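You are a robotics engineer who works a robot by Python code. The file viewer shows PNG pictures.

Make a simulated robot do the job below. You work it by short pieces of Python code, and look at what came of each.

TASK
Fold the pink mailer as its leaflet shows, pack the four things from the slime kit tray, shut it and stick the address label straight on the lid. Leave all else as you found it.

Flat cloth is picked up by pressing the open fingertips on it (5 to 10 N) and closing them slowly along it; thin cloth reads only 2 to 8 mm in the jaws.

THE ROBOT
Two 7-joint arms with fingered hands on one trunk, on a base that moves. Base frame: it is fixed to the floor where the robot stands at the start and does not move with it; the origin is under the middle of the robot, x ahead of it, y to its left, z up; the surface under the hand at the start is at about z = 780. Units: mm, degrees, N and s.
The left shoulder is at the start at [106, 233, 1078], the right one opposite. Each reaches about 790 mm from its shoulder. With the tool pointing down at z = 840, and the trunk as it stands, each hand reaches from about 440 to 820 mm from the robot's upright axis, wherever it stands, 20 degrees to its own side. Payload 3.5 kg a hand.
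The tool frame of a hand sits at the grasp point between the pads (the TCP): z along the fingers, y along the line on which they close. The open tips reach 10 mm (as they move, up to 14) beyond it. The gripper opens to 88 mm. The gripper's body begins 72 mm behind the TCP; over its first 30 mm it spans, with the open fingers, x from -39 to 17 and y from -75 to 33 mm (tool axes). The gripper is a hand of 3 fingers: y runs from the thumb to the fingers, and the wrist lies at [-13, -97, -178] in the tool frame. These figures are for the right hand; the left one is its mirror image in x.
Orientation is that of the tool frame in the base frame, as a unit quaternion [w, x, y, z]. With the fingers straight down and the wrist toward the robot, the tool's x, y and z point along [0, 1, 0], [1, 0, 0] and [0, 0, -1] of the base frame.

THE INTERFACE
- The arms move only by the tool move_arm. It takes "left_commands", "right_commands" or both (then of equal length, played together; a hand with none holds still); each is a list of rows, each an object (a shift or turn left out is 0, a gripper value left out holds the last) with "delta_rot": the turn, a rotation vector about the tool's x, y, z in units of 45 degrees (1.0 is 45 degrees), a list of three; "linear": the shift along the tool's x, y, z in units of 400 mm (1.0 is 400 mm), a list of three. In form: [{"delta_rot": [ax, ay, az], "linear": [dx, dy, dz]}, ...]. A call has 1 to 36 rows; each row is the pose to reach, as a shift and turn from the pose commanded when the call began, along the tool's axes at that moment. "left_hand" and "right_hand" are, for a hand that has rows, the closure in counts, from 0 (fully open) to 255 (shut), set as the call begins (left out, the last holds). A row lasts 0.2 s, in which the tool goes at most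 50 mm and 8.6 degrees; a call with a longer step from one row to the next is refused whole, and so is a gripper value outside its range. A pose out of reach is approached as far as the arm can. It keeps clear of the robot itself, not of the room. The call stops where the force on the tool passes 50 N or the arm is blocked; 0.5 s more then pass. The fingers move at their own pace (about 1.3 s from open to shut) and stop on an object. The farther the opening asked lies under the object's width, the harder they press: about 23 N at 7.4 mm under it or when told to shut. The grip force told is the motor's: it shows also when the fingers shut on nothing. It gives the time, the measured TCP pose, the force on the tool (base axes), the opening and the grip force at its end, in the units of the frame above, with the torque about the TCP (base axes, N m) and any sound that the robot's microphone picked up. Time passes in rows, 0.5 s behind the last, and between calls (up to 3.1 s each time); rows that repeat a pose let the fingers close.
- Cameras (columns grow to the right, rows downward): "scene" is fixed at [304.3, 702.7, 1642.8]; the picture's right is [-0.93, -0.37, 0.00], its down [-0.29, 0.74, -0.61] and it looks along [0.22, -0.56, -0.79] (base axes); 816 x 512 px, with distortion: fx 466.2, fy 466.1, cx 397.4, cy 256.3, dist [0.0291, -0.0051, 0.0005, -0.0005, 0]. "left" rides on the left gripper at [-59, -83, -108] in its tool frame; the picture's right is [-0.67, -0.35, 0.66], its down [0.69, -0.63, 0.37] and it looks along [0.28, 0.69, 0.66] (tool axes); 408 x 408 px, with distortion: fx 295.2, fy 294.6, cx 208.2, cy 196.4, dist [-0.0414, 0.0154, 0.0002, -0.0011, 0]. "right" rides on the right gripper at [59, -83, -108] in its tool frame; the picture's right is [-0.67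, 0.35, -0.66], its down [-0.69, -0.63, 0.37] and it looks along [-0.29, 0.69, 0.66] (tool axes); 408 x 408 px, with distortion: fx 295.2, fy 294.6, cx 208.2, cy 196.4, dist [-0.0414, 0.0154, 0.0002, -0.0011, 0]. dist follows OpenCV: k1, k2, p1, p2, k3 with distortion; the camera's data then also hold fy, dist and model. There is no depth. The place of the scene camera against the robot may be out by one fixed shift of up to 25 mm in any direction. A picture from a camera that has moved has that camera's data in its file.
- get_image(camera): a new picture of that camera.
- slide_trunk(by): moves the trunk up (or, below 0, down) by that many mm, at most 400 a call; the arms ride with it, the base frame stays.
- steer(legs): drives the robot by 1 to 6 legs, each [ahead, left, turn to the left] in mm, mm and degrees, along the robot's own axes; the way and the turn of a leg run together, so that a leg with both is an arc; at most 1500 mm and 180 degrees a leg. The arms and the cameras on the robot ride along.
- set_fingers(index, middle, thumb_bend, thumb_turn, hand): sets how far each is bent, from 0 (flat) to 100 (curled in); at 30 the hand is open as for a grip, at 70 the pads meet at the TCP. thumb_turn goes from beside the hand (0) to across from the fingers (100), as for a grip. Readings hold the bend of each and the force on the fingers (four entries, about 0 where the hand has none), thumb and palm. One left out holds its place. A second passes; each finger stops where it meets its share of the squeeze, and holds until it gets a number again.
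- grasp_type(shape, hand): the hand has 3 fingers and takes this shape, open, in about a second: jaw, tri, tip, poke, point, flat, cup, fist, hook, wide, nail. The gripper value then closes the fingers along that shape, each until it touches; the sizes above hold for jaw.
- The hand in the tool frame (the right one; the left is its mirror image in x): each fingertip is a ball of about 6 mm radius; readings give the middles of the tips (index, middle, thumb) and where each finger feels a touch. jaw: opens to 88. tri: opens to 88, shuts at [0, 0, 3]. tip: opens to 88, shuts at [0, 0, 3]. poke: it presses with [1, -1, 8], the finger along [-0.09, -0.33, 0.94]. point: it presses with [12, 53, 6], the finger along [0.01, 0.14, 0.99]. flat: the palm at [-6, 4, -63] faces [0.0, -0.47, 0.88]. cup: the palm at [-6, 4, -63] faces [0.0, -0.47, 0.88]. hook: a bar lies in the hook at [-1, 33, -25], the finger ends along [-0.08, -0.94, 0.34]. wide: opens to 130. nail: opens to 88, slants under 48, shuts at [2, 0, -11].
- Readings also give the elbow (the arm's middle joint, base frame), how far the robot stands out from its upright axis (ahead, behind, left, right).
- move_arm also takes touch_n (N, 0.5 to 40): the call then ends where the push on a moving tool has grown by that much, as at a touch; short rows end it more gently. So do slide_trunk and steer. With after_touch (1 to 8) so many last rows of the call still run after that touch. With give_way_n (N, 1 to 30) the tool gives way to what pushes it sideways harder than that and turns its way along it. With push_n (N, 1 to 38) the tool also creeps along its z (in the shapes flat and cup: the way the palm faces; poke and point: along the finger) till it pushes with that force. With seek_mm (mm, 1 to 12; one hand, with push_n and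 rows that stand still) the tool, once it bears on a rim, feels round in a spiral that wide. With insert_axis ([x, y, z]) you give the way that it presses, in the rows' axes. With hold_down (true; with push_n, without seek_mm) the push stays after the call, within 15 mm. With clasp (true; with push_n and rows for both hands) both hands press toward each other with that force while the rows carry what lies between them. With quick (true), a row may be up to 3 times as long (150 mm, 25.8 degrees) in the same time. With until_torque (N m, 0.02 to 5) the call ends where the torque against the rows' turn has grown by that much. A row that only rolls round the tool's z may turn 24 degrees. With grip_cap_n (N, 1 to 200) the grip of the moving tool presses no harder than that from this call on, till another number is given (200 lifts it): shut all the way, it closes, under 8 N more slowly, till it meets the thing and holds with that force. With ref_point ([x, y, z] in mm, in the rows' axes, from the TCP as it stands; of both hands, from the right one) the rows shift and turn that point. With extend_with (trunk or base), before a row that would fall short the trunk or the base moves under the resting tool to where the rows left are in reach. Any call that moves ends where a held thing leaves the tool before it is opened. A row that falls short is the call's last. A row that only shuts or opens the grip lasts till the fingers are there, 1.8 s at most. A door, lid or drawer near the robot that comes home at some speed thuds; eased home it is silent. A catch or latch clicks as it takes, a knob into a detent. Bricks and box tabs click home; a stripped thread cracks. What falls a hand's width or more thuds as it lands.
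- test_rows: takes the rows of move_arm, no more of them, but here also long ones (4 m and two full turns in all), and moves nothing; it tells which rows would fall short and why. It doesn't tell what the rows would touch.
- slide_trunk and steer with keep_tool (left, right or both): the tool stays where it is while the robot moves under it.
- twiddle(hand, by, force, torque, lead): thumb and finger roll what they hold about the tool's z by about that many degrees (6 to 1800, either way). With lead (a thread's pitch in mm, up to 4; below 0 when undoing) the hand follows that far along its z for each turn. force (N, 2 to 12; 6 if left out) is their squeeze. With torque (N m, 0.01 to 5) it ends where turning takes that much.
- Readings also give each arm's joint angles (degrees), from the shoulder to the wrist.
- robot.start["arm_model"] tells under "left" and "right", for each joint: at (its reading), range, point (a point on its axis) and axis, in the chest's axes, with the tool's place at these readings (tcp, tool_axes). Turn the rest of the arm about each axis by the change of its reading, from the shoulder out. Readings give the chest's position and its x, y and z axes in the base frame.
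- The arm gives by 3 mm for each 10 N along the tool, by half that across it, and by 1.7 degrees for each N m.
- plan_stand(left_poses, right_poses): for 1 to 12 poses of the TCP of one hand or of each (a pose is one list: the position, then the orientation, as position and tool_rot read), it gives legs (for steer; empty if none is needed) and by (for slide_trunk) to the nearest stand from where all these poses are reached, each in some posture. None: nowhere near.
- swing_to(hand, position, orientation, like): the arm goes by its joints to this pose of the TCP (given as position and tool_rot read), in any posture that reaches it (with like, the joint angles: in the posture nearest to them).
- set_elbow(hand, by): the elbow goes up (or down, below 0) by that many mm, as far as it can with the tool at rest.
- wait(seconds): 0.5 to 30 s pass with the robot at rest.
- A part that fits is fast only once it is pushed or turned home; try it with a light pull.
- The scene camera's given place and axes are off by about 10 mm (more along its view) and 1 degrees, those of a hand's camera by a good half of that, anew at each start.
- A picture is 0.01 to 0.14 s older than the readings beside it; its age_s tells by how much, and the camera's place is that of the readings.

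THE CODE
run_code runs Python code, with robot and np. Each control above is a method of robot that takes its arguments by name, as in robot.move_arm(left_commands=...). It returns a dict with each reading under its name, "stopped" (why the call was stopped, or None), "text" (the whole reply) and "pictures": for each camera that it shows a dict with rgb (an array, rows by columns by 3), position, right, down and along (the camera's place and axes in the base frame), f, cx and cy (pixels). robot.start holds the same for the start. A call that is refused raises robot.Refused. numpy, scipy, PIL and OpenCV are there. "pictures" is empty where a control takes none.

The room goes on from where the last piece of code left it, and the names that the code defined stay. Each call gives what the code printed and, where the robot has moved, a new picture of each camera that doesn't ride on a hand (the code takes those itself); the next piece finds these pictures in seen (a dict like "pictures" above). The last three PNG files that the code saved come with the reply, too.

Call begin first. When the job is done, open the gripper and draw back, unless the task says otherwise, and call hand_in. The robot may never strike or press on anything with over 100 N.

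Request:
begin()

```text
The code runs in /workdir/runs/start0.
time: 0.0
left_position: [428.5, 173.6, 1063.2]
left_tool_rot: [-0.001, 0.706, 0.708, 0.0]
left_contact_force: [-0.8, 0.5, 0.4]
left_torque: [-0.01, -0.01, 0.03]
left_gripper_width: 87.6
left_gripper_force: 0.2
left_shape: jaw
left_bend: [30.0, 30.0, 30.0, 97.0]
left_finger forces: [0.0, 0.0, 0.0, 0.1, 0.1, 0.0]
left_fingertips: [[-5.1, 48.4, 1.9], [8.5, 50.6, 2.9], [0.0, -50.0, 1.1]]
left_joint angles: [107.9, 80.7, -52.8, 134.8, 126.3, -115.8, 118.5]
left_elbow: [276.4, 461.6, 1179.8]
right_position: [518.1, -208.6, 1019.2]
right_tool_rot: [0.0, 0.707, 0.708, -0.001]
right_contact_force: [-0.9, -0.6, 0.8]
right_torque: [0.03, 0.02, 0.0]
right_gripper_width: 87.4
right_gripper_force: 0.0
right_shape: jaw
right_bend: [30.0, 30.0, 30.0, 97.0]
right_finger forces: [0.0, 0.0, 0.1, 0.0, 0.0, 0.0]
right_fingertips: [[5.3, 49.3, 1.7], [-9.1, 49.6, 3.0], [0.0, -49.3, 1.5]]
right_joint angles: [107.6, 82.9, -69.9, 122.3, -129.9, 93.9, -140.8]
right_elbow: [273.4, -468.4, 1168.7]
trunk travel left (down, up): [-150.0, 305.0]
robot x, y, heading: [0.6, 0.1, -0.0]
stands out: [582.0, 234.0, 526.0, 534.0]
chest position: [46.3, -0.2, 1066.7]
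chest axes: [[0.9694, 0.0, -0.2453], [0.0, 1.0, 0.0001], [0.2453, -0.0001, 0.9694]]
at 0 s; pictures: scene
```

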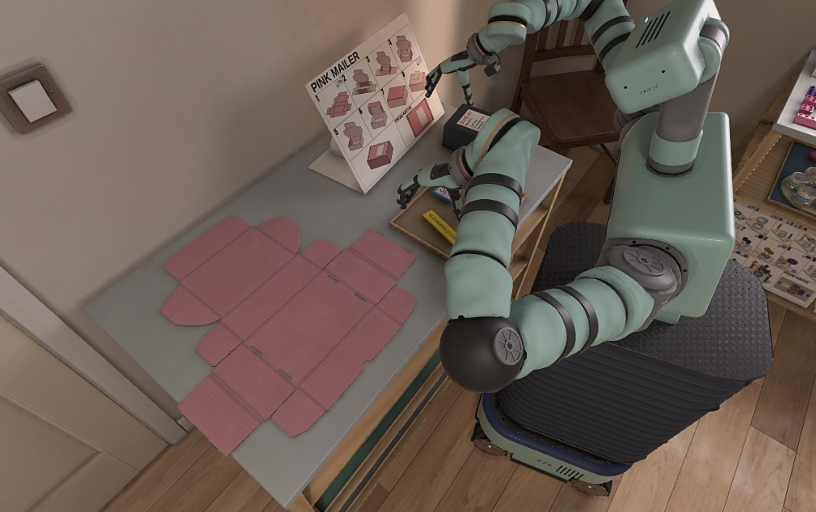

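```python
import numpy as np, cv2
from PIL import Image
print(robot.start.keys())
print({k:v for k,v in robot.start['pictures']['scene'].items() if k!='rgb'})
print(robot.start['arm_model'])
def save(p,name,scale=1,crop=None):
    im=Image.fromarray(p['rgb'] if isinstance(p,dict) else p)
    if crop: im=im.crop(crop)
    if scale!=1: im=im.resize((int(im.width*scale),int(im.height*scale)),Image.LANCZOS)
    im.save(name)
r=robot.get_image(camera='left'); print(r.keys()); L=r['pictures']['left']
R=robot.get_image(camera='right')['pictures']['right']
save(np.hstack([L['rgb'],R['rgb']]),'a.png',2)
S=robot.start['pictures']['scene']
save(S,'b.png',5,(290,0,510,210))
save(S,'c.png',4,(140,190,440,480))
```

```text
dict_keys(['stopped', 'text', 'time', 'left_position', 'left_tool_rot', 'left_contact_force', 'left_torque', 'left_gripper_width', 'left_gripper_force', 'left_shape', 'left_bend', 'left_finger forces', 'left_fingertips', 'left_joint angles', 'left_elbow', 'right_position', 'right_tool_rot', 'right_contact_force', 'right_torque', 'right_gripper_width', 'right_gripper_force', 'right_shape', 'right_bend', 'right_finger forces', 'right_fingertips', 'right_joint angles', 'right_elbow', 'trunk travel left (down, up)', 'robot x, y, heading', 'stands out', 'chest position', 'chest axes', 'pictures', 'arm_model'])
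{'position': array([ 304.3,  702.7, 1642.8]), 'right': array([-0.9304, -0.3665,  0.    ]), 'down': array([-0.2912,  0.7395, -0.607 ]), 'along': array([ 0.2224, -0.5647, -0.7947]), 'f': 466.2, 'cx': 397.4, 'cy': 256.3, 'fy': 466.1, 'dist': array([ 0.0291, -0.0051,  0.0005, -0.0005,  0.    ]), 'model': 'radial', 'age_s': 0.108}
{'left': {'at': [107.85, 80.69, -52.84, 134.84, 126.25, -115.84, 118.52], 'range': [[-66.0, 170.0], [-23.0, 147.0], [-147.0, 147.0], [2.0, 144.0], [-164.0, 164.0], [-164.0, 164.0], [-172.0, 172.0]], 'point': [[35.9, 173.1, 0.5], [54.7, 232.8, 25.4], [93.0, 306.4, 61.2], [196.4, 461.5, 163.8], [219.6, 376.7, 202.1], [229.3, 185.9, 238.0], [272.3, 185.9, 203.7]], 'axis': [[0.0011, -0.9554, -0.2954], [-0.3099, -0.2812, 0.9082], [-0.4233, -0.8146, -0.3966], [0.7613, -0.0824, -0.6432], [-0.0498, 0.9815, -0.1847], [-0.8662, 0.4126, -0.2819], [-0.7809, -0.0002, 0.6247]], 'slides': [False, False, False, False, False, False, False], 'tcp': [367.2, 173.2, 89.7], 'tool_axes': [[-0.0008, 1.0, -0.0007], [0.9689, 0.001, 0.2477], [0.2477, -0.0005, -0.9689]]}, 'right': {'at': [107.58, 82.91, -69.92, 122.35, -129.91, 93.88, -140.82], 'range': [[-66.0, 170.0], [-23.0, 147.0], [-147.0, 147.0], [2.0, 144.0], [-164.0, 164.0], [-164.0, 164.0], [-172.0, 172.0]], 'point': [[35.9, -172.9, 0.5], [54.8, -232.6, 25.4], [90.0, -308.0, 60.5], [192.9, -468.2, 155.6], [249.2, -397.4, 187.6], [325.4, -221.6, 220.7], [368.3, -221.6, 186.3]], 'axis': [[-0.0011, -0.9553, 0.2956], [0.3054, -0.2818, -0.9096], [0.3905, -0.8341, 0.3895], [-0.585, 0.1019, 0.8046], [0.3916, 0.9043, 0.1702], [0.0491, 0.6711, -0.7398], [0.781, -0.0002, -0.6245]], 'slides': [False, False, False, False, False, False, False], 'tcp': [463.3, -209.0, 72.4], 'tool_axes': [[0.0001, 1.0, -0.0002], [0.9688, 0.0, 0.2479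], [0.2479, -0.0002, -0.9688]]}}
dict_keys(['stopped', 'text', 'taken', 'pictures'])
at 0 s; pictures: a.png, b.png, c.png
```

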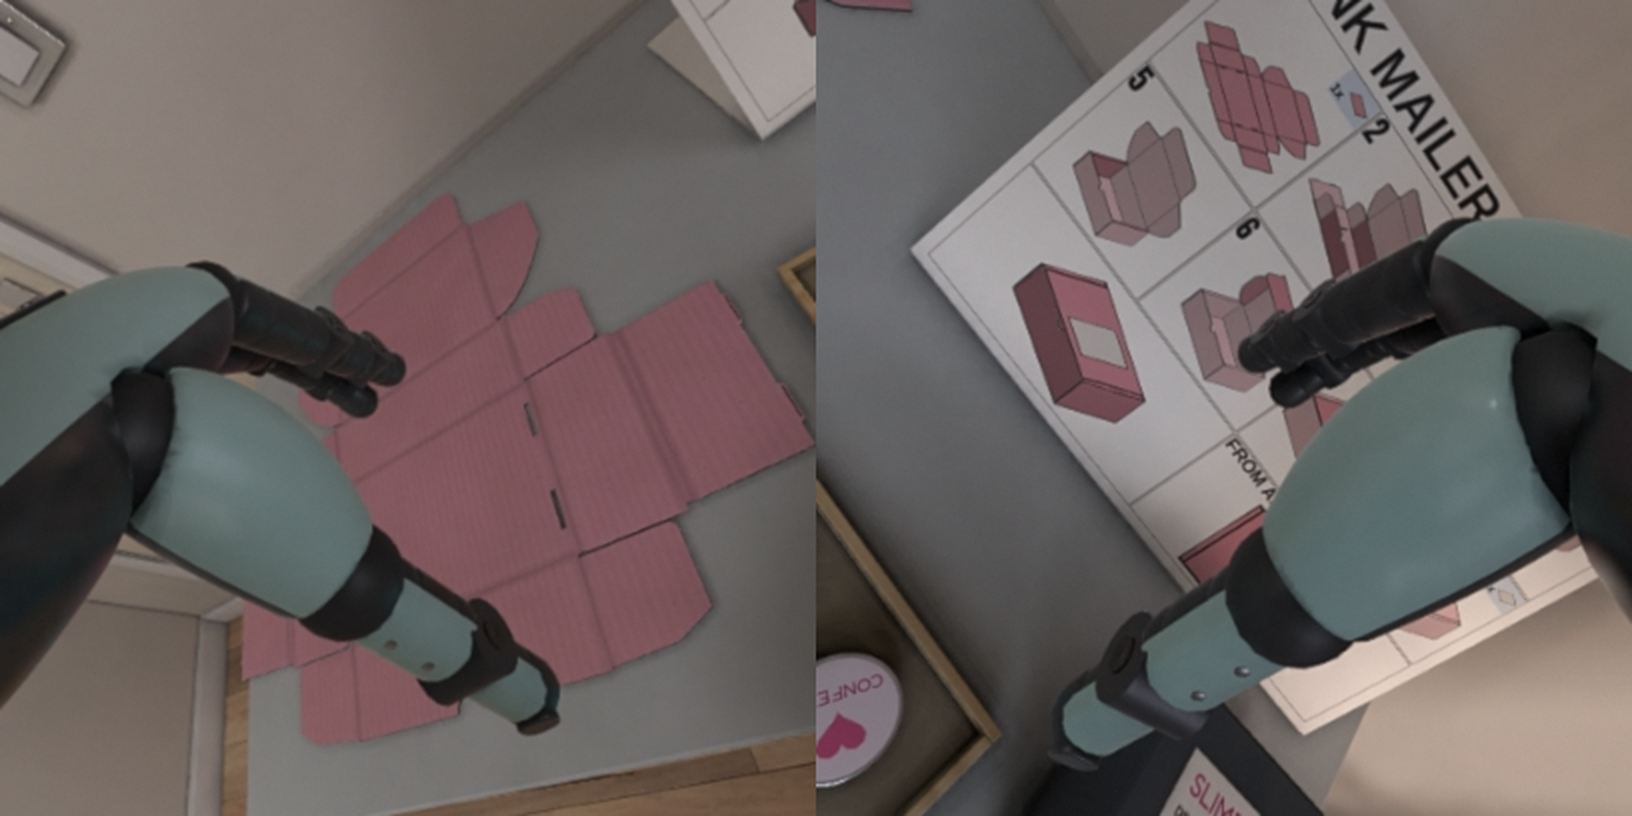

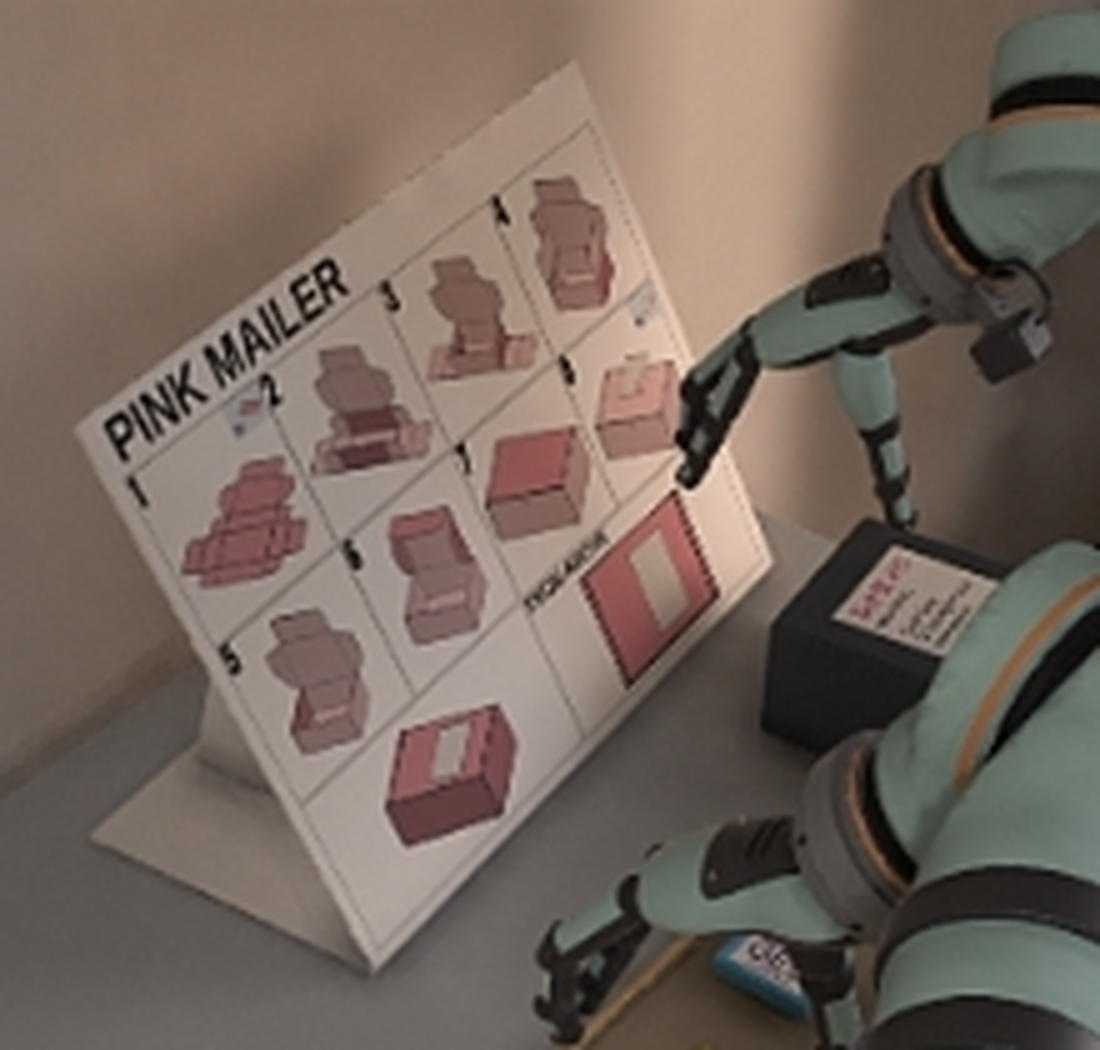

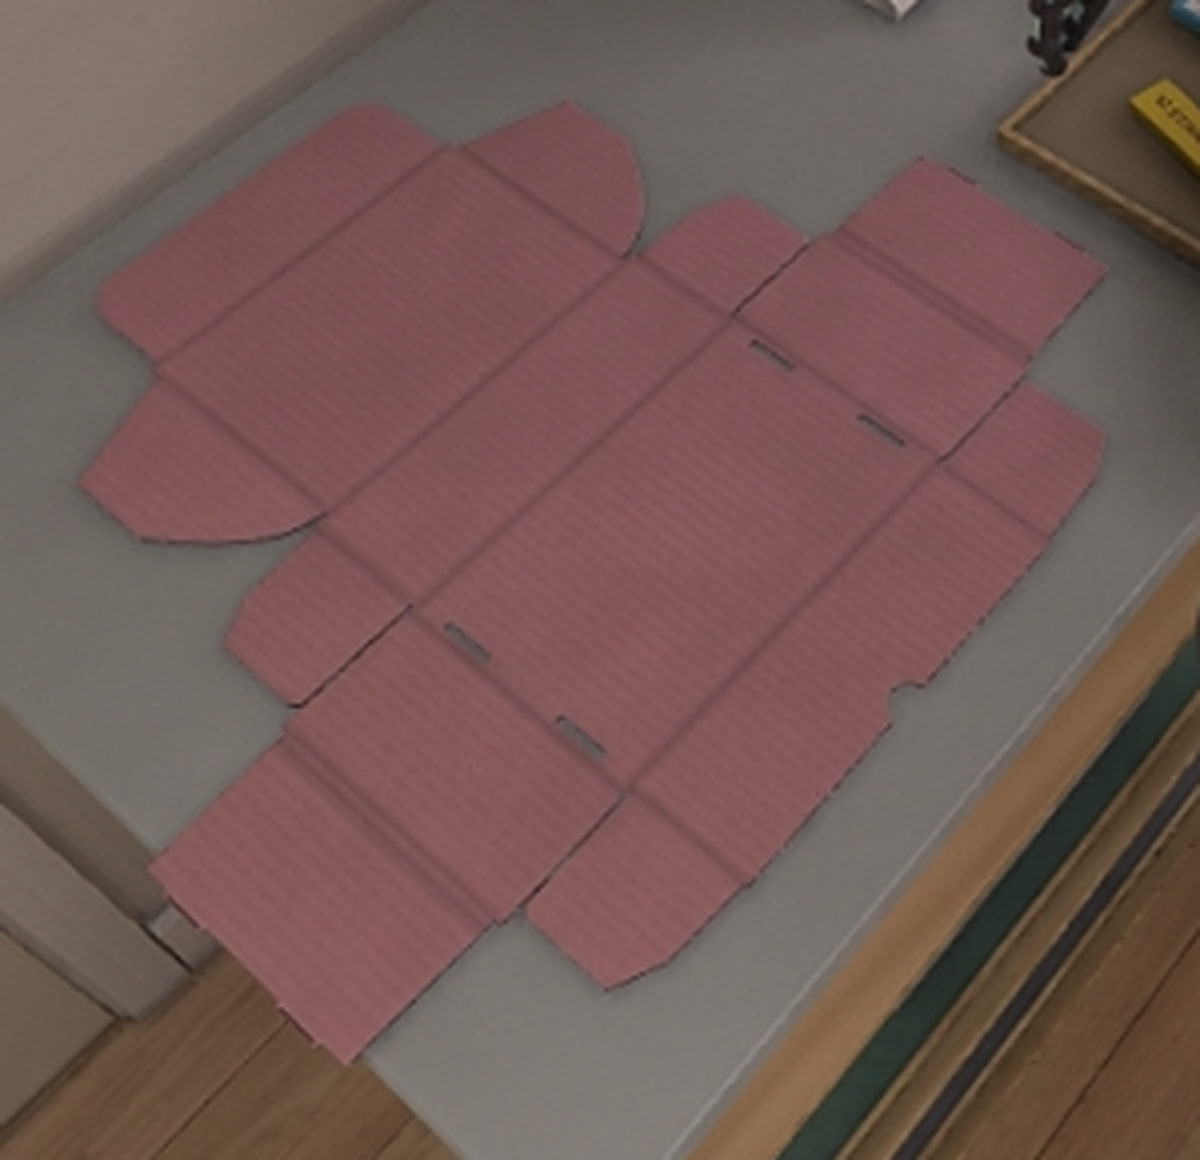

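```python
from scipy.spatial.transform import Rotation as Rot, Slerp
from PIL import ImageDraw
np.set_printoptions(precision=1,suppress=True,linewidth=160)
def K(p): return np.array([[p['f'],0,p['cx']],[0,p['fy'],p['cy']],[0,0,1.]])
def CR(p): return np.array([p['right'],p['down'],p['along']],float)
def ray(p,u,v):
    x=cv2.undistortPoints(np.array([[[u,v]]],float),K(p),np.array(p['dist'],float))[0,0]
    d=CR(p).T@np.array([x[0],x[1],1]); return d/np.linalg.norm(d)
def hit(p,u,v,z=780):
    d=ray(p,u,v); o=np.array(p['position']); return o+d*(z-o[2])/d[2]
def proj(p,P):
    P=np.atleast_2d(np.array(P,float)); X=(P-np.array(p['position']))@CR(p).T
    x=X[:,0]/X[:,2]; y=X[:,1]/X[:,2]; k1,k2,p1,p2,k3=p['dist']
    r2=x*x+y*y; s=1+k1*r2+k2*r2*r2+k3*r2**3
    xd=x*s+2*p1*x*y+p2*(r2+2*x*x); yd=y*s+p1*(r2+2*y*y)+2*p2*x*y
    uv=np.c_[p['f']*xd+p['cx'],p['fy']*yd+p['cy']]
    uv[(X[:,2]<1)|(r2>2.5)]=-1000
    return uv
def tri(obs):
    A=np.zeros((3,3));b=np.zeros(3)
    for p,u,v in obs:
        d=ray(p,u,v);M=np.eye(3)-np.outer(d,d);A+=M;b+=M@np.array(p['position'])
    X=np.linalg.solve(A,b)
    return X,[float(np.linalg.norm(np.cross(X-p['position'],ray(p,u,v)))) for p,u,v in obs]
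def plane(p,o,ex,ey,w,h,s=1.5):
    uu,vv=np.meshgrid(np.arange(int(w*s))/s,np.arange(int(h*s))/s)
    P=np.array(o)+uu.reshape(-1,1)*np.array(ex)+vv.reshape(-1,1)*np.array(ey)
    uv=proj(p,P).astype(np.float32).reshape(uu.shape+(2,))
    return cv2.remap(np.ascontiguousarray(p['rgb']),uv[...,0],uv[...,1],cv2.INTER_CUBIC)
def ortho(p,x0,x1,y0,y1,z=780,s=1.5,grid=50):
    im=plane(p,[x1,y1,z],[0,-1,0],[-1,0,0],y1-y0,x1-x0,s)
    im=Image.fromarray(im); d=ImageDraw.Draw(im,'RGBA')
    if grid:
        for x in range(int(np.ceil(x0/grid)*grid),int(x1)+1,grid):
            d.line([(0,(x1-x)*s),(im.width,(x1-x)*s)],fill=(0,255,255,60)); d.text((2,(x1-x)*s),str(x),fill=(255,255,0))
        for y in range(int(np.ceil(y0/grid)*grid),int(y1)+1,grid):
            d.line([((y1-y)*s,0),((y1-y)*s,im.height)],fill=(0,255,255,60)); d.text(((y1-y)*s+2,2),str(y),fill=(255,255,0))
    return np.array(im)
save(ortho(S,0,1100,-600,900,s=1.0),'a.png')
```

```text
at 0 s; pictures: a.png
```

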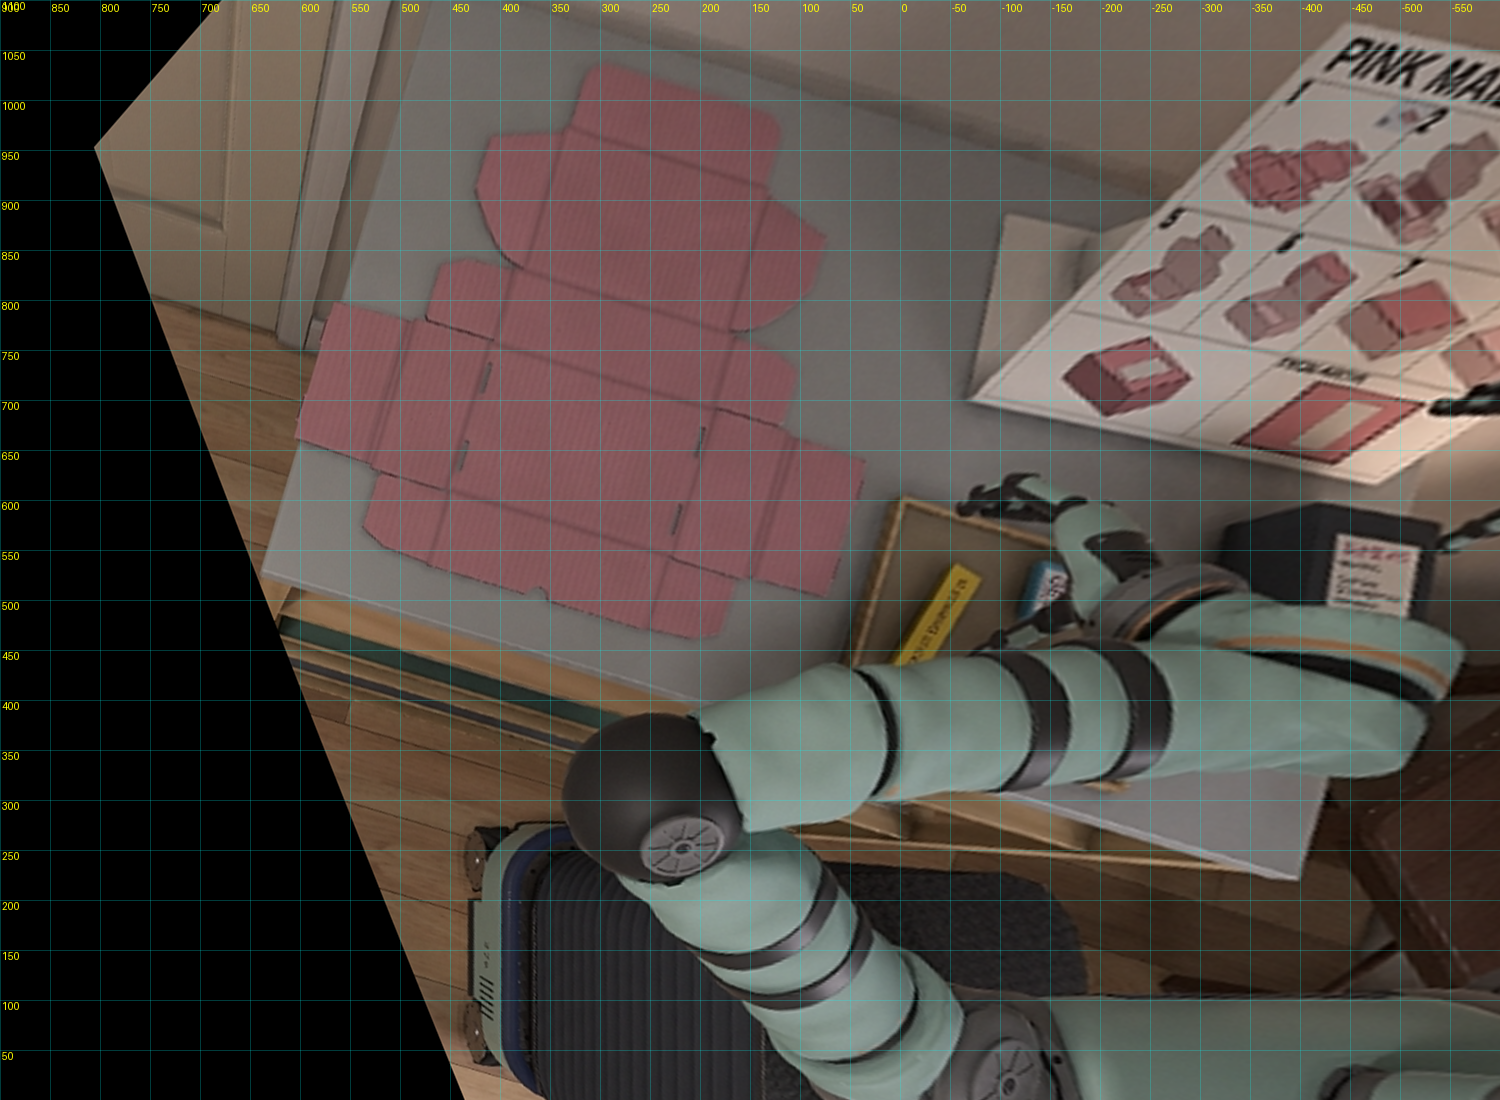

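```python
ST={'r':robot.start}
def q2R(q): return Rot.from_quat([q[1],q[2],q[3],q[0]]).as_matrix()
def R2q(R):
    q=Rot.from_matrix(R).as_quat(); return [float(q[3]),float(q[0]),float(q[1]),float(q[2])]
CMD={}
def pose(h): r=ST['r']; return np.array(r[h+'_position'],float),q2R(r[h+'_tool_rot'])
def upd(r,sync=()):
    if 'left_position' in r: ST['r']=r
    for h in sync: CMD[h]=pose(h)
    return r
upd(robot.start,('left','right'))
def show(r=None,hs=('left','right')):
    r=r or ST['r']
    print('t',r.get('time'),'stopped:',r.get('stopped'), {k:r[k] for k in r if 'sound' in k or 'heard' in k})
    for h in hs:
        print(' ',h,r[h+'_position'],'F',r[h+'_contact_force'],'w',r[h+'_gripper_width'],'gf',r[h+'_gripper_force'],'ff',r[h+'_finger forces'],'j',np.round(r[h+'_joint angles']).astype(int).tolist())
c=np.array([[290+78/5,428/5],[290+572/5,60/5],[290+772/5,562/5],[290+372/5,965/5]])
BR=hit(S,*c[2],782);BL=hit(S,*c[3],782);print(BL,BR,np.linalg.norm(BL-BR))
H=cv2.getPerspectiveTransform(c.astype(np.float32),np.float32([[0,0],[1400,0],[1400,1200],[0,1200]]))
save(cv2.warpPerspective(S['rgb'],H,(1400,1200),flags=cv2.INTER_CUBIC),'a.png')
from scipy.optimize import least_squares
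ex=(BR-BL)/np.linalg.norm(BR-BL); nb=np.cross([0,0,1],ex)
def f(x):
    up=nb*x[0]+np.array([0,0,x[1]])
    return np.r_[proj(S,BL+up)[0]-c[0],proj(S,BR+up)[0]-c[1]]
s=least_squares(f,[100,300]);print(s.x,s.fun,nb,ex)
LEAF=(BL,BR,nb*s.x[0]+np.array([0,0,s.x[1]]))
```

```text
[700.4 -69.7 782. ] [ 613.7 -471.9  782. ] 411.4556912235357
[146.8 256.5] [-0.5 -0.   0.5  0.1] [ 1.  -0.2  0. ] [-0.2 -1.   0. ]
at 0 s; pictures: a.png
```

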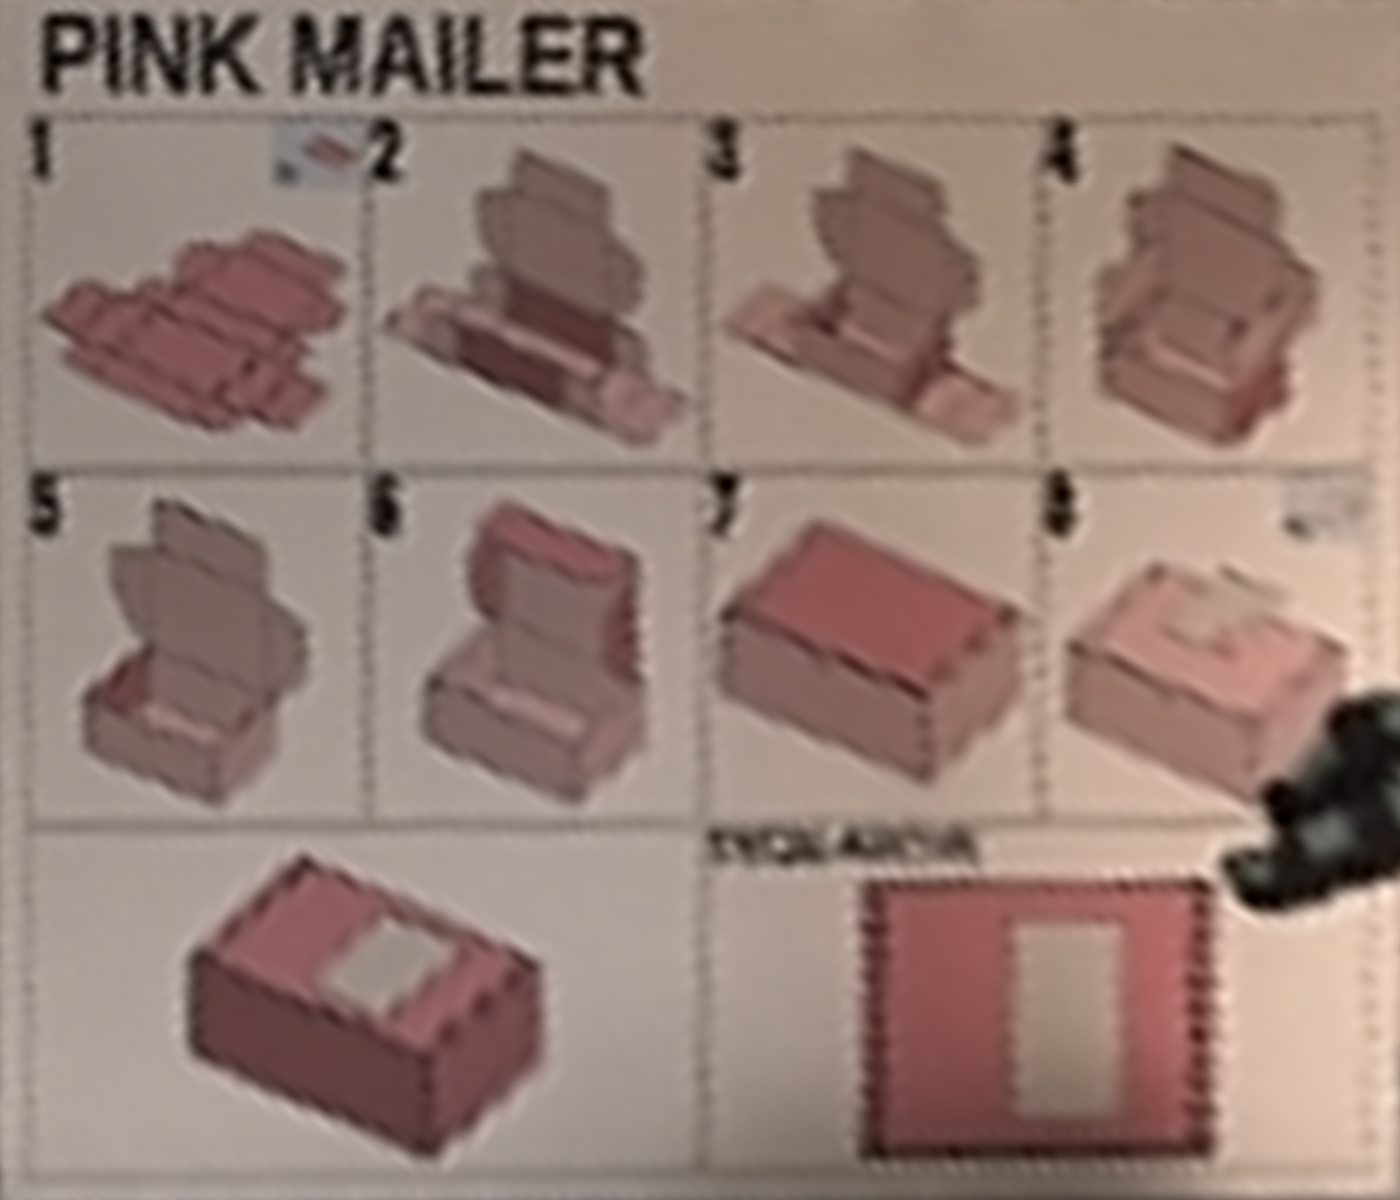

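```python
def rows_from(base,poses):
    p0,R0=base; out=[]
    for p,R in poses:
        out.append({'linear':[float(v) for v in R0.T@(np.array(p)-p0)/400],'delta_rot':[float(v) for v in np.degrees(Rot.from_matrix(R0.T@R).as_rotvec())/45]})
    return out
def interp(a,b,t):
    rv=Rot.from_matrix(a[1].T@b[1]).as_rotvec()
    return (a[0]+(b[0]-a[0])*t, a[1]@Rot.from_rotvec(rv*t).as_matrix())
def nsteps(a,b,step,ang):
    return max(1,int(np.ceil(np.linalg.norm(b[0]-a[0])/step-1e-6)),int(np.ceil(np.degrees(Rot.from_matrix(a[1].T@b[1]).magnitude())/ang-1e-6)))
def norm_wp(h,w):
    if isinstance(w,tuple): w=[w]
    out=[];R=CMD[h][1]
    for p,RR in w:
        if RR is not None: R=np.array(RR)
        out.append((np.array(p,float),R))
    return out
def mv(left=None,right=None,step=35,ang=7,hold=0,quiet=False,**kw):
    W={h:norm_wp(h,w) for h,w in (('left',left),('right',right)) if w is not None}
    n=max(len(w) for w in W.values())
    for h in W: W[h]=W[h]+[W[h][-1]]*(n-len(W[h]))
    P={h:[] for h in W}; prev={h:CMD[h] for h in W}
    for i in range(n):
        k=max(nsteps(prev[h],W[h][i],step,ang) for h in W)
        for h in W:
            P[h]+=[interp(prev[h],W[h][i],(j+1)/k) for j in range(k)]; prev[h]=W[h][i]
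    for h in W: P[h]+=[P[h][-1]]*hold
    N=len(next(iter(P.values()))); i=0
    while i<N:
        j=min(N,i+36)
        a={h+'_commands':rows_from(CMD[h],P[h][i:j]) for h in W}
        r=robot.move_arm(**a,**kw); upd(r)
        if r['stopped'] or any(k in kw for k in ('push_n','give_way_n')):
            for h in W: CMD[h]=pose(h)
            if r['stopped']: break
        else:
            for h in W: CMD[h]=P[h][j-1]
        i=j
    for h in W:
        e=np.linalg.norm(pose(h)[0]-P[h][-1][0]); ea=np.degrees(Rot.from_matrix(pose(h)[1].T@P[h][-1][1]).magnitude())
        if (e>4 or ea>3) : print('  !',h,'off target by',round(e,1),'mm',round(ea,1),'deg')
    if not quiet or r['stopped']: show(r,tuple(W))
    return r
def test(left=None,right=None):
    a={h+'_commands':rows_from(CMD[h],norm_wp(h,w)) for h,w in (('left',left),('right',right)) if w is not None}
    r=robot.test_rows(**a); print(r['text']); return r
def pic(c): return robot.get_image(camera=c)['pictures'][c]
def shape(h,s): r=robot.grasp_type(shape=s,hand=h); upd(r); return r
r=shape('right','fist'); print(r['text'])
r=shape('left','fist')
L=pic('left');R=pic('right')
save(np.hstack([L['rgb'],R['rgb']]),'a.png',2)
```

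```text
time: 1.6
left_position: [428.8, 173.5, 1063.3]
left_tool_rot: [-0.001, 0.706, 0.708, 0.0]
left_contact_force: [-0.7, 1.2, -0.4]
left_torque: [0.01, 0.03, -0.01]
left_gripper_width: 87.6
left_gripper_force: 0.0
left_shape: jaw
left_bend: [30.0, 30.0, 30.0, 97.0]
left_finger forces: [0.1, 0.0, 0.1, 0.0, 0.1, 0.0]
left_fingertips: [[-5.1, 48.4, 1.9], [8.5, 50.6, 2.9], [0.0, -50.0, 1.1]]
left_joint angles: [107.9, 80.6, -52.9, 134.7, 126.3, -115.9, 118.5]
left_elbow: [276.4, 461.6, 1179.8]
right_position: [518.1, -208.8, 1019.2]
right_tool_rot: [0.0, 0.707, 0.708, -0.001]
right_contact_force: [-1.0, 0.4, -0.6]
right_torque: [0.01, 0.04, -0.01]
right_gripper_width: 0.0
right_gripper_force: 0.0
right_shape: fist
right_bend: [97.0, 96.0, 87.0, 63.0]
right_finger forces: [0.1, 0.0, 0.0, 0.0, 0.0, 0.0]
right_fingertips: [[4.1, -5.2, -45.0], [-7.8, -6.0, -43.1], [17.6, 16.4, -17.0]]
right_joint angles: [107.6, 82.9, -69.9, 122.3, -129.9, 93.9, -140.9]
right_elbow: [273.4, -468.4, 1168.7]
trunk travel left (down, up): [-150.0, 305.0]
robot x, y, heading: [0.6, 0.1, -0.0]
stands out: [553.0, 234.0, 526.0, 534.0]
chest position: [46.3, -0.2, 1066.7]
chest axes: [[0.9694, 0.0, -0.2453], [0.0, 1.0, 0.0001], [0.2453, -0.0001, 0.9694]]
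at 3 s; pictures: scene, a.png
```

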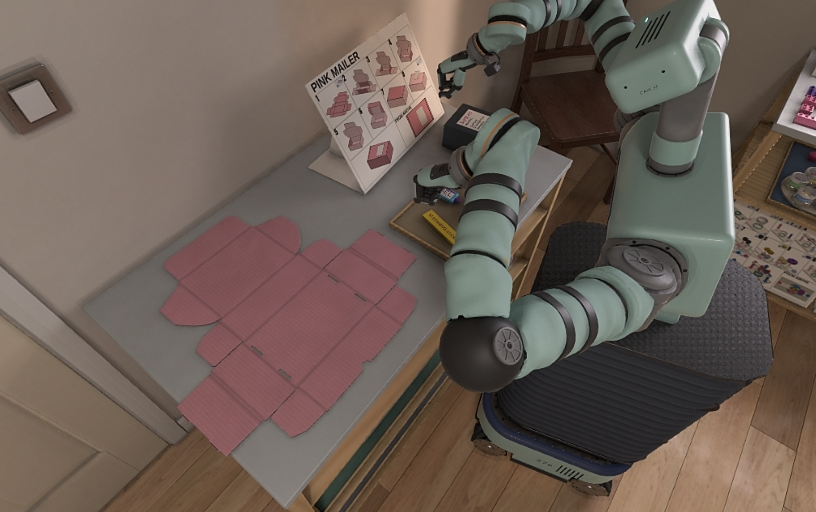

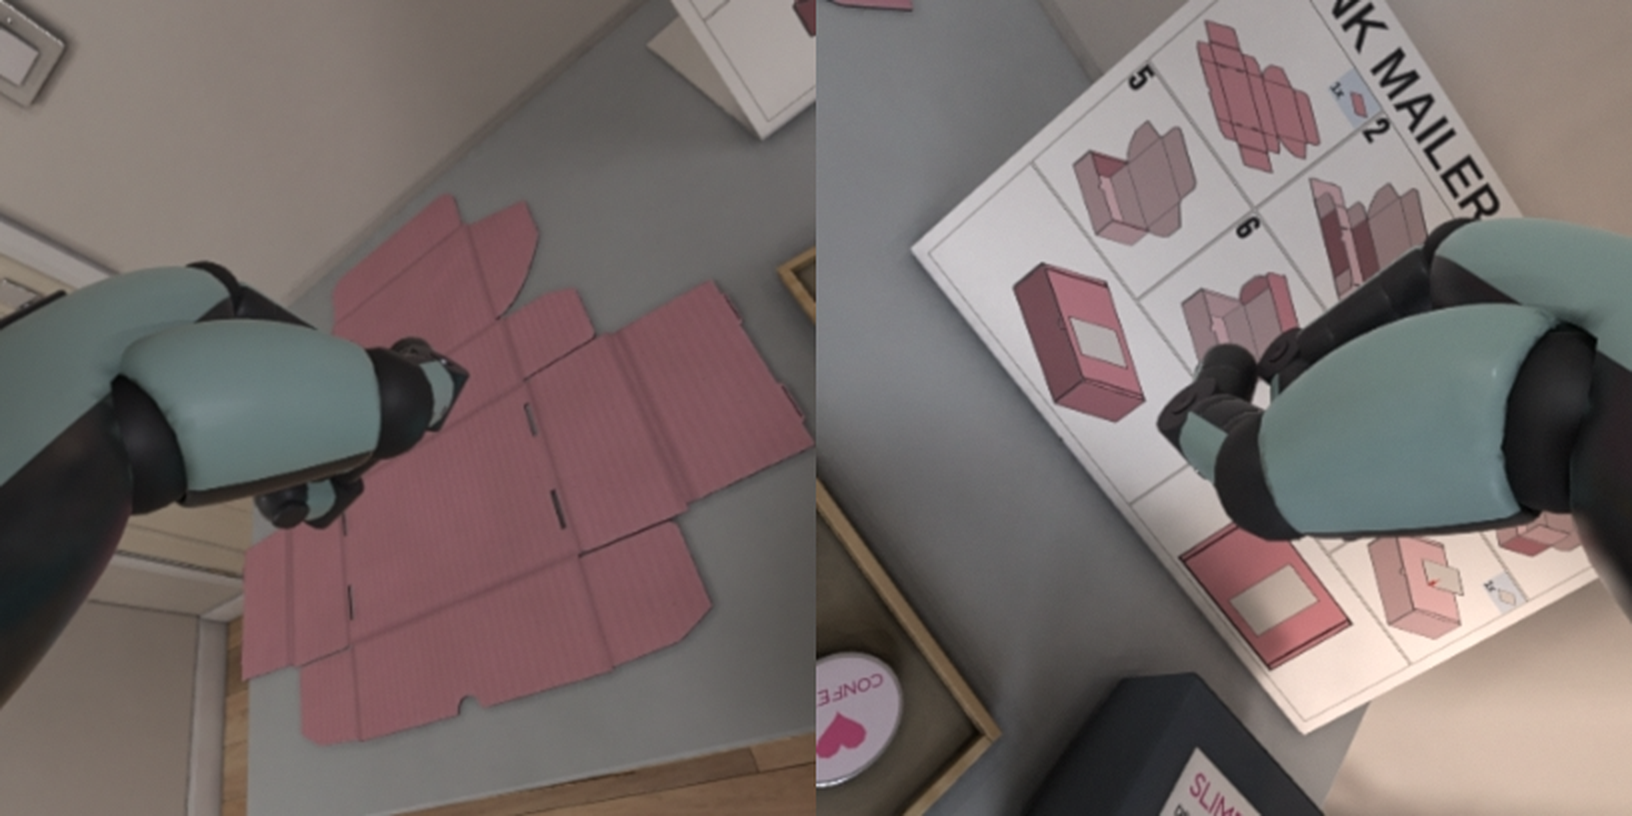

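```python
def leaf(p,s=3.6):
    BL,BR,up=LEAF; w=np.linalg.norm(BR-BL);h=np.linalg.norm(up)
    return plane(p,BL+up*1.05-(BR-BL)*0.04,(BR-BL)/w,-up/h,w*1.08,h*1.1,s)
R0=R
mv(right=([530,-340,1080],None))
R1=pic('right')
save(leaf(R1),'a.png'); save(R1,'b.png',2.5); save(leaf(R0),'c.png')
```

```text
t 5.5 stopped: None {}
  right [527.7, -339.1, 1081.5] F [-0.2, -0.3, 0.5] w 0.0 gf 0.0 ff [0.0, 0.0, 0.1, 0.0, 0.0, 0.1] j [107, 98, -66, 109, -116, 91, -168]
at 5 s; pictures: scene, a.png, b.png, c.png
```

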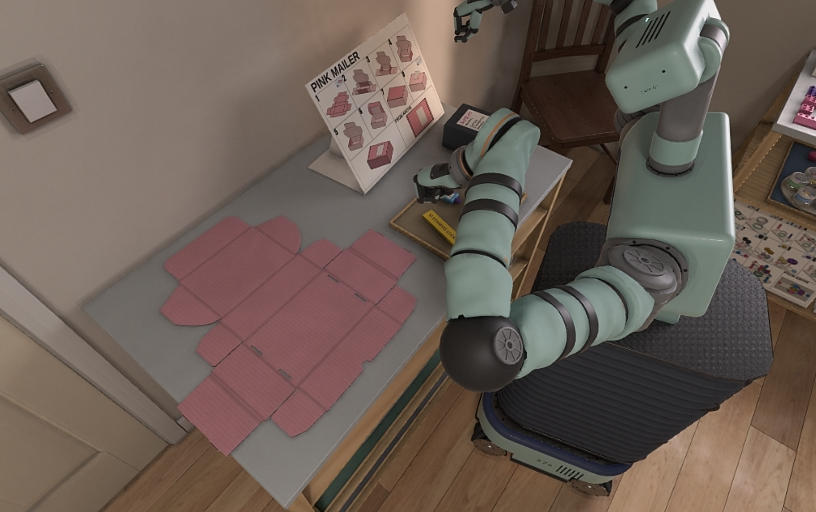

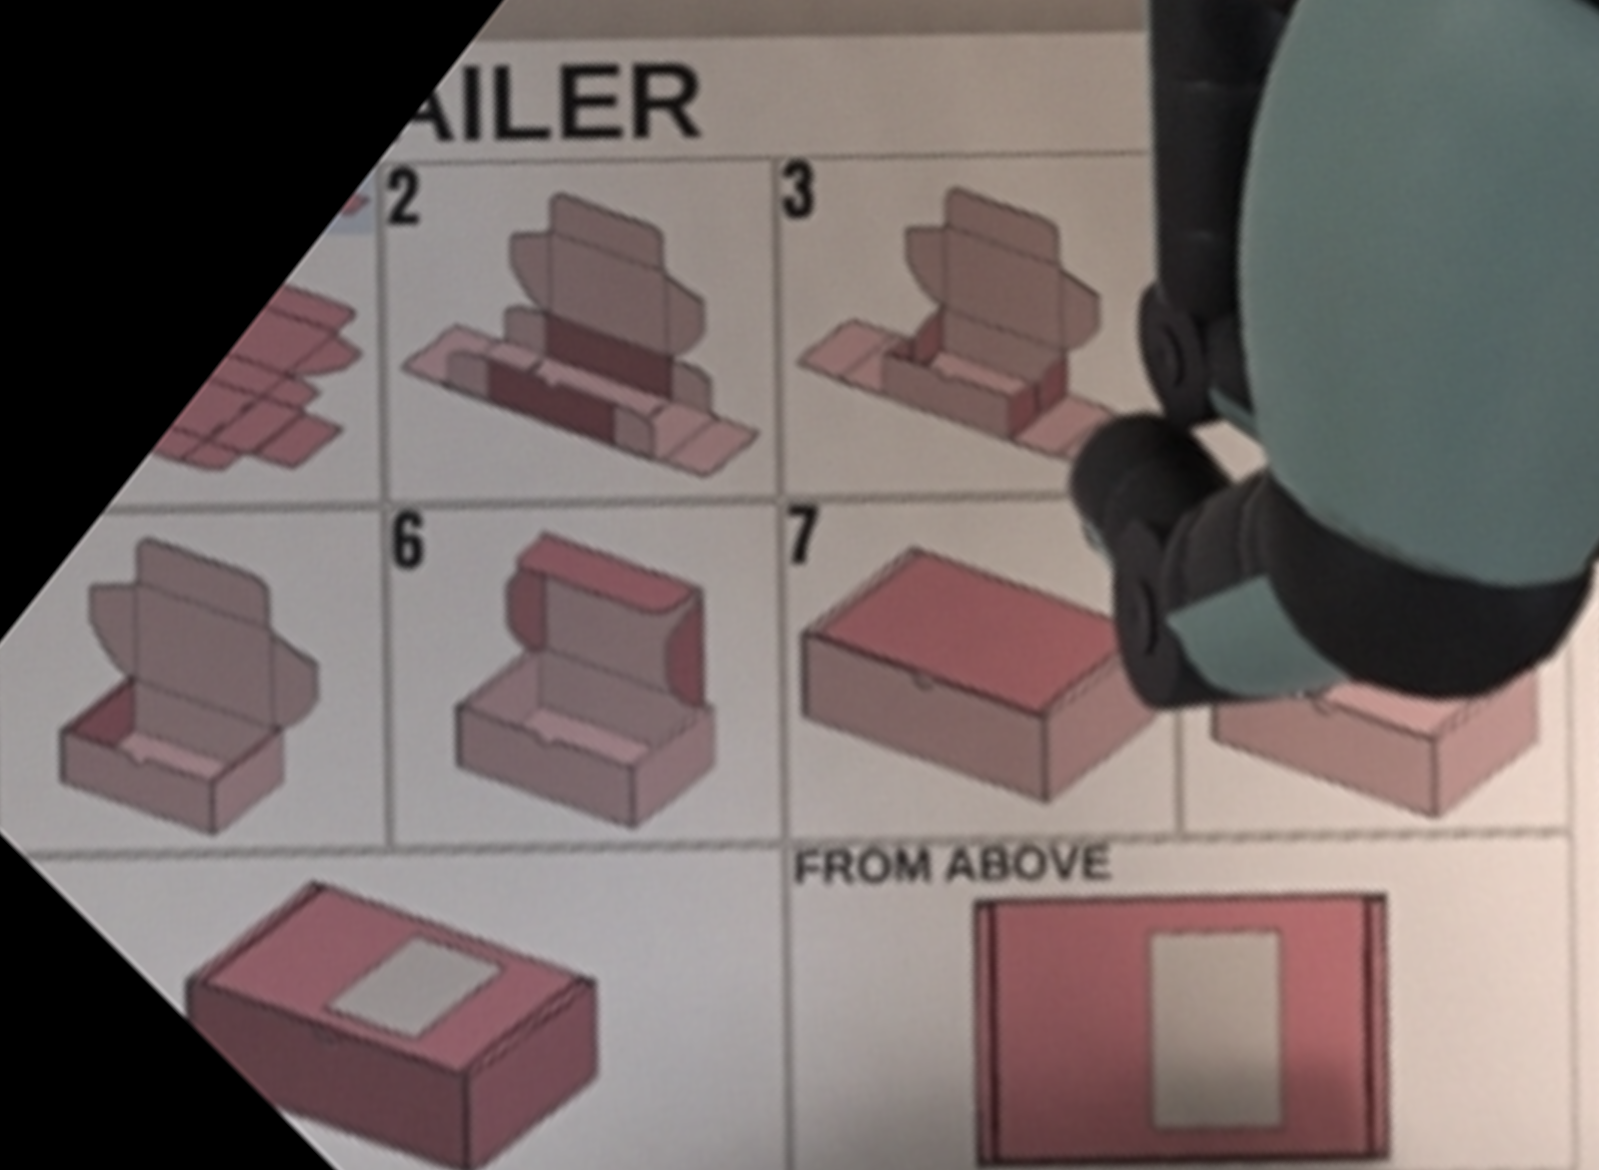

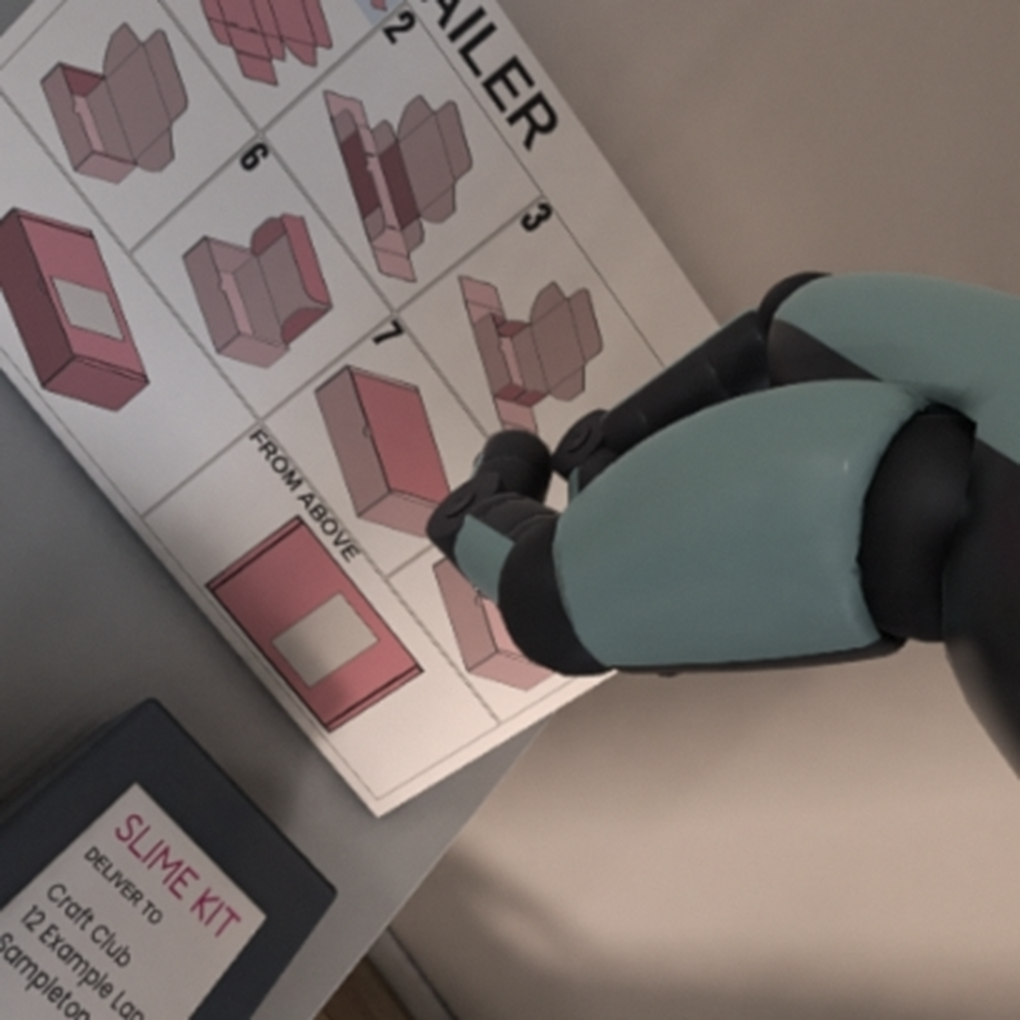

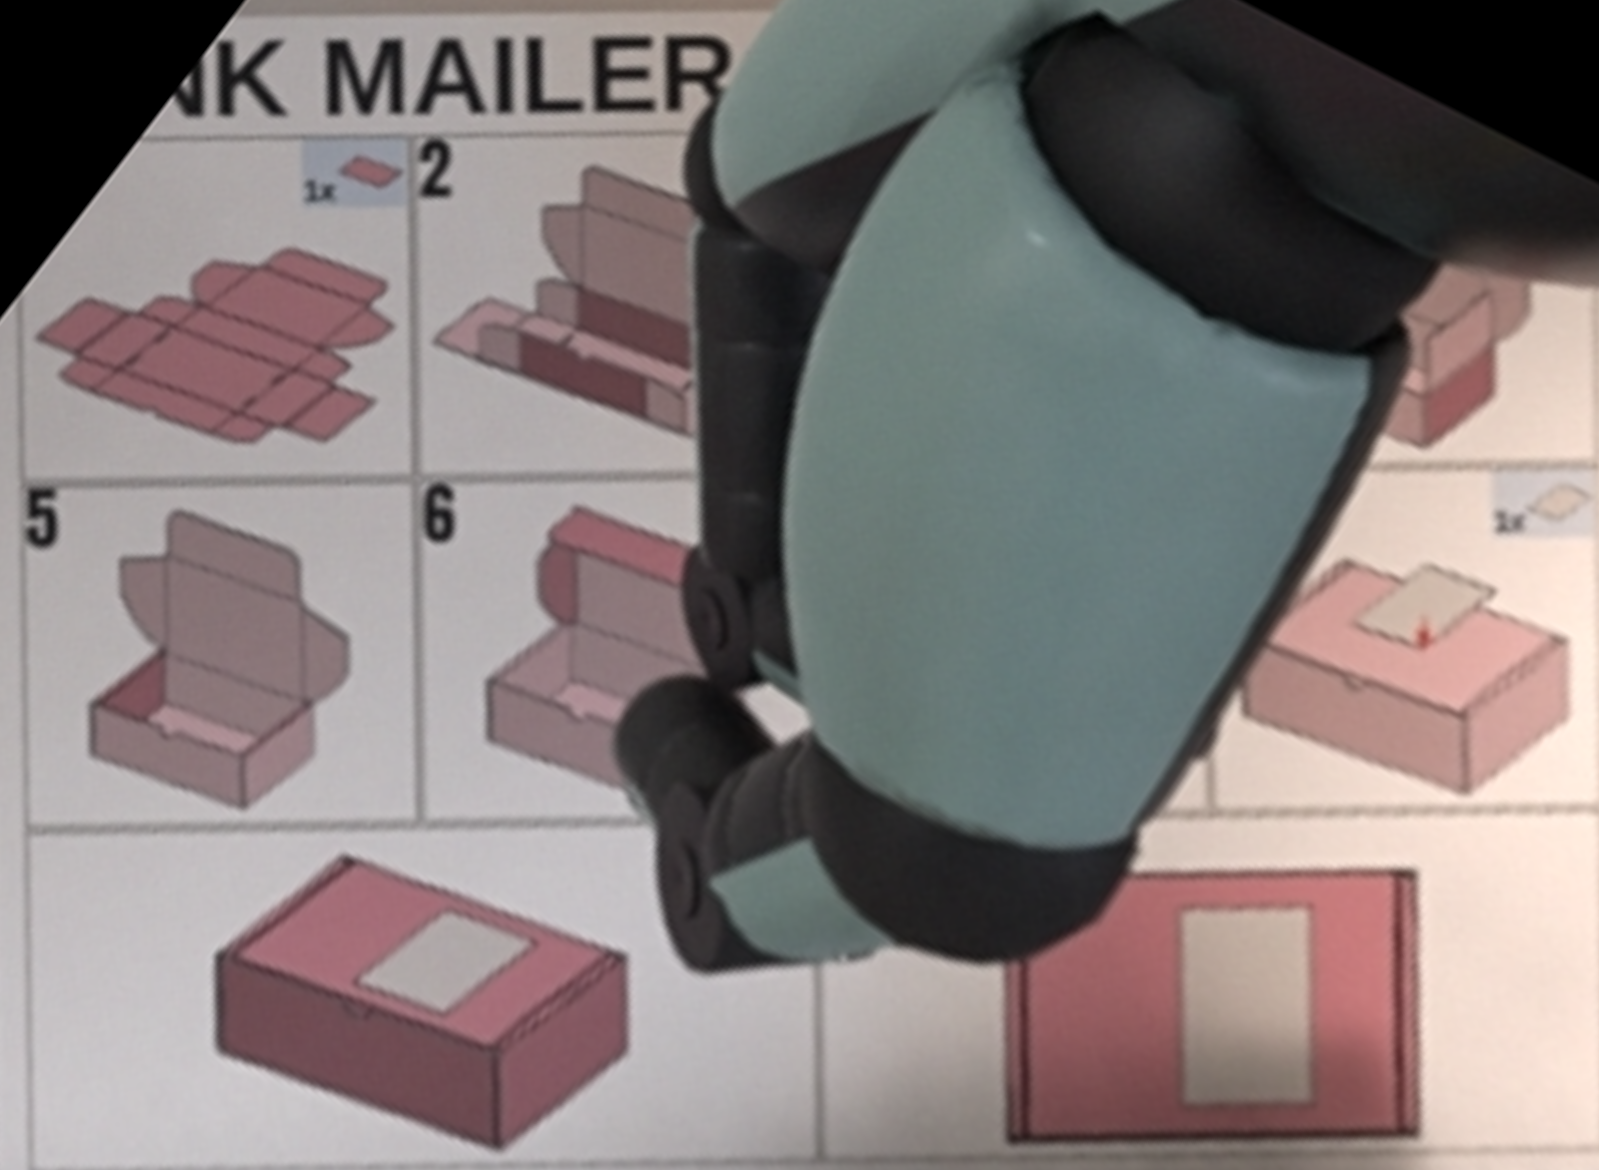

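```python
RD=np.array([[0,1,0],[1,0,0],[0,0,-1.]])
def Rz(a): return Rot.from_euler('z',a,degrees=True).as_matrix()
def Ry(a): return Rot.from_euler('y',a,degrees=True).as_matrix()
def Rx(a): return Rot.from_euler('x',a,degrees=True).as_matrix()
mv(right=([330,-250,1000],Rz(-10)@Ry(15)@RD),left=([470,380,1080],None))
R2=pic('right');L2=pic('left')
save(R2,'a.png',2.5); save(L2,'b.png',2.5)
```

```text
! right off target by 30.6 mm 2.1 deg
t 8.0 stopped: None {}
  left [469.6, 379.6, 1078.6] F [-0.4, 0.1, 0.1] w 0.0 gf 0.1 ff [0.0, 0.0, 0.0, 0.0, 0.1, 0.0] j [84, 113, -45, 116, 124, -85, 58]
  right [354.4, -261.9, 1014.2] F [0.1, 0.1, -0.4] w 0.0 gf 0.0 ff [0.1, 0.0, 0.0, 0.0, 0.0, 0.0] j [96, 107, -49, 144, -110, 105, -140]
at 8 s; pictures: scene, a.png, b.png
```

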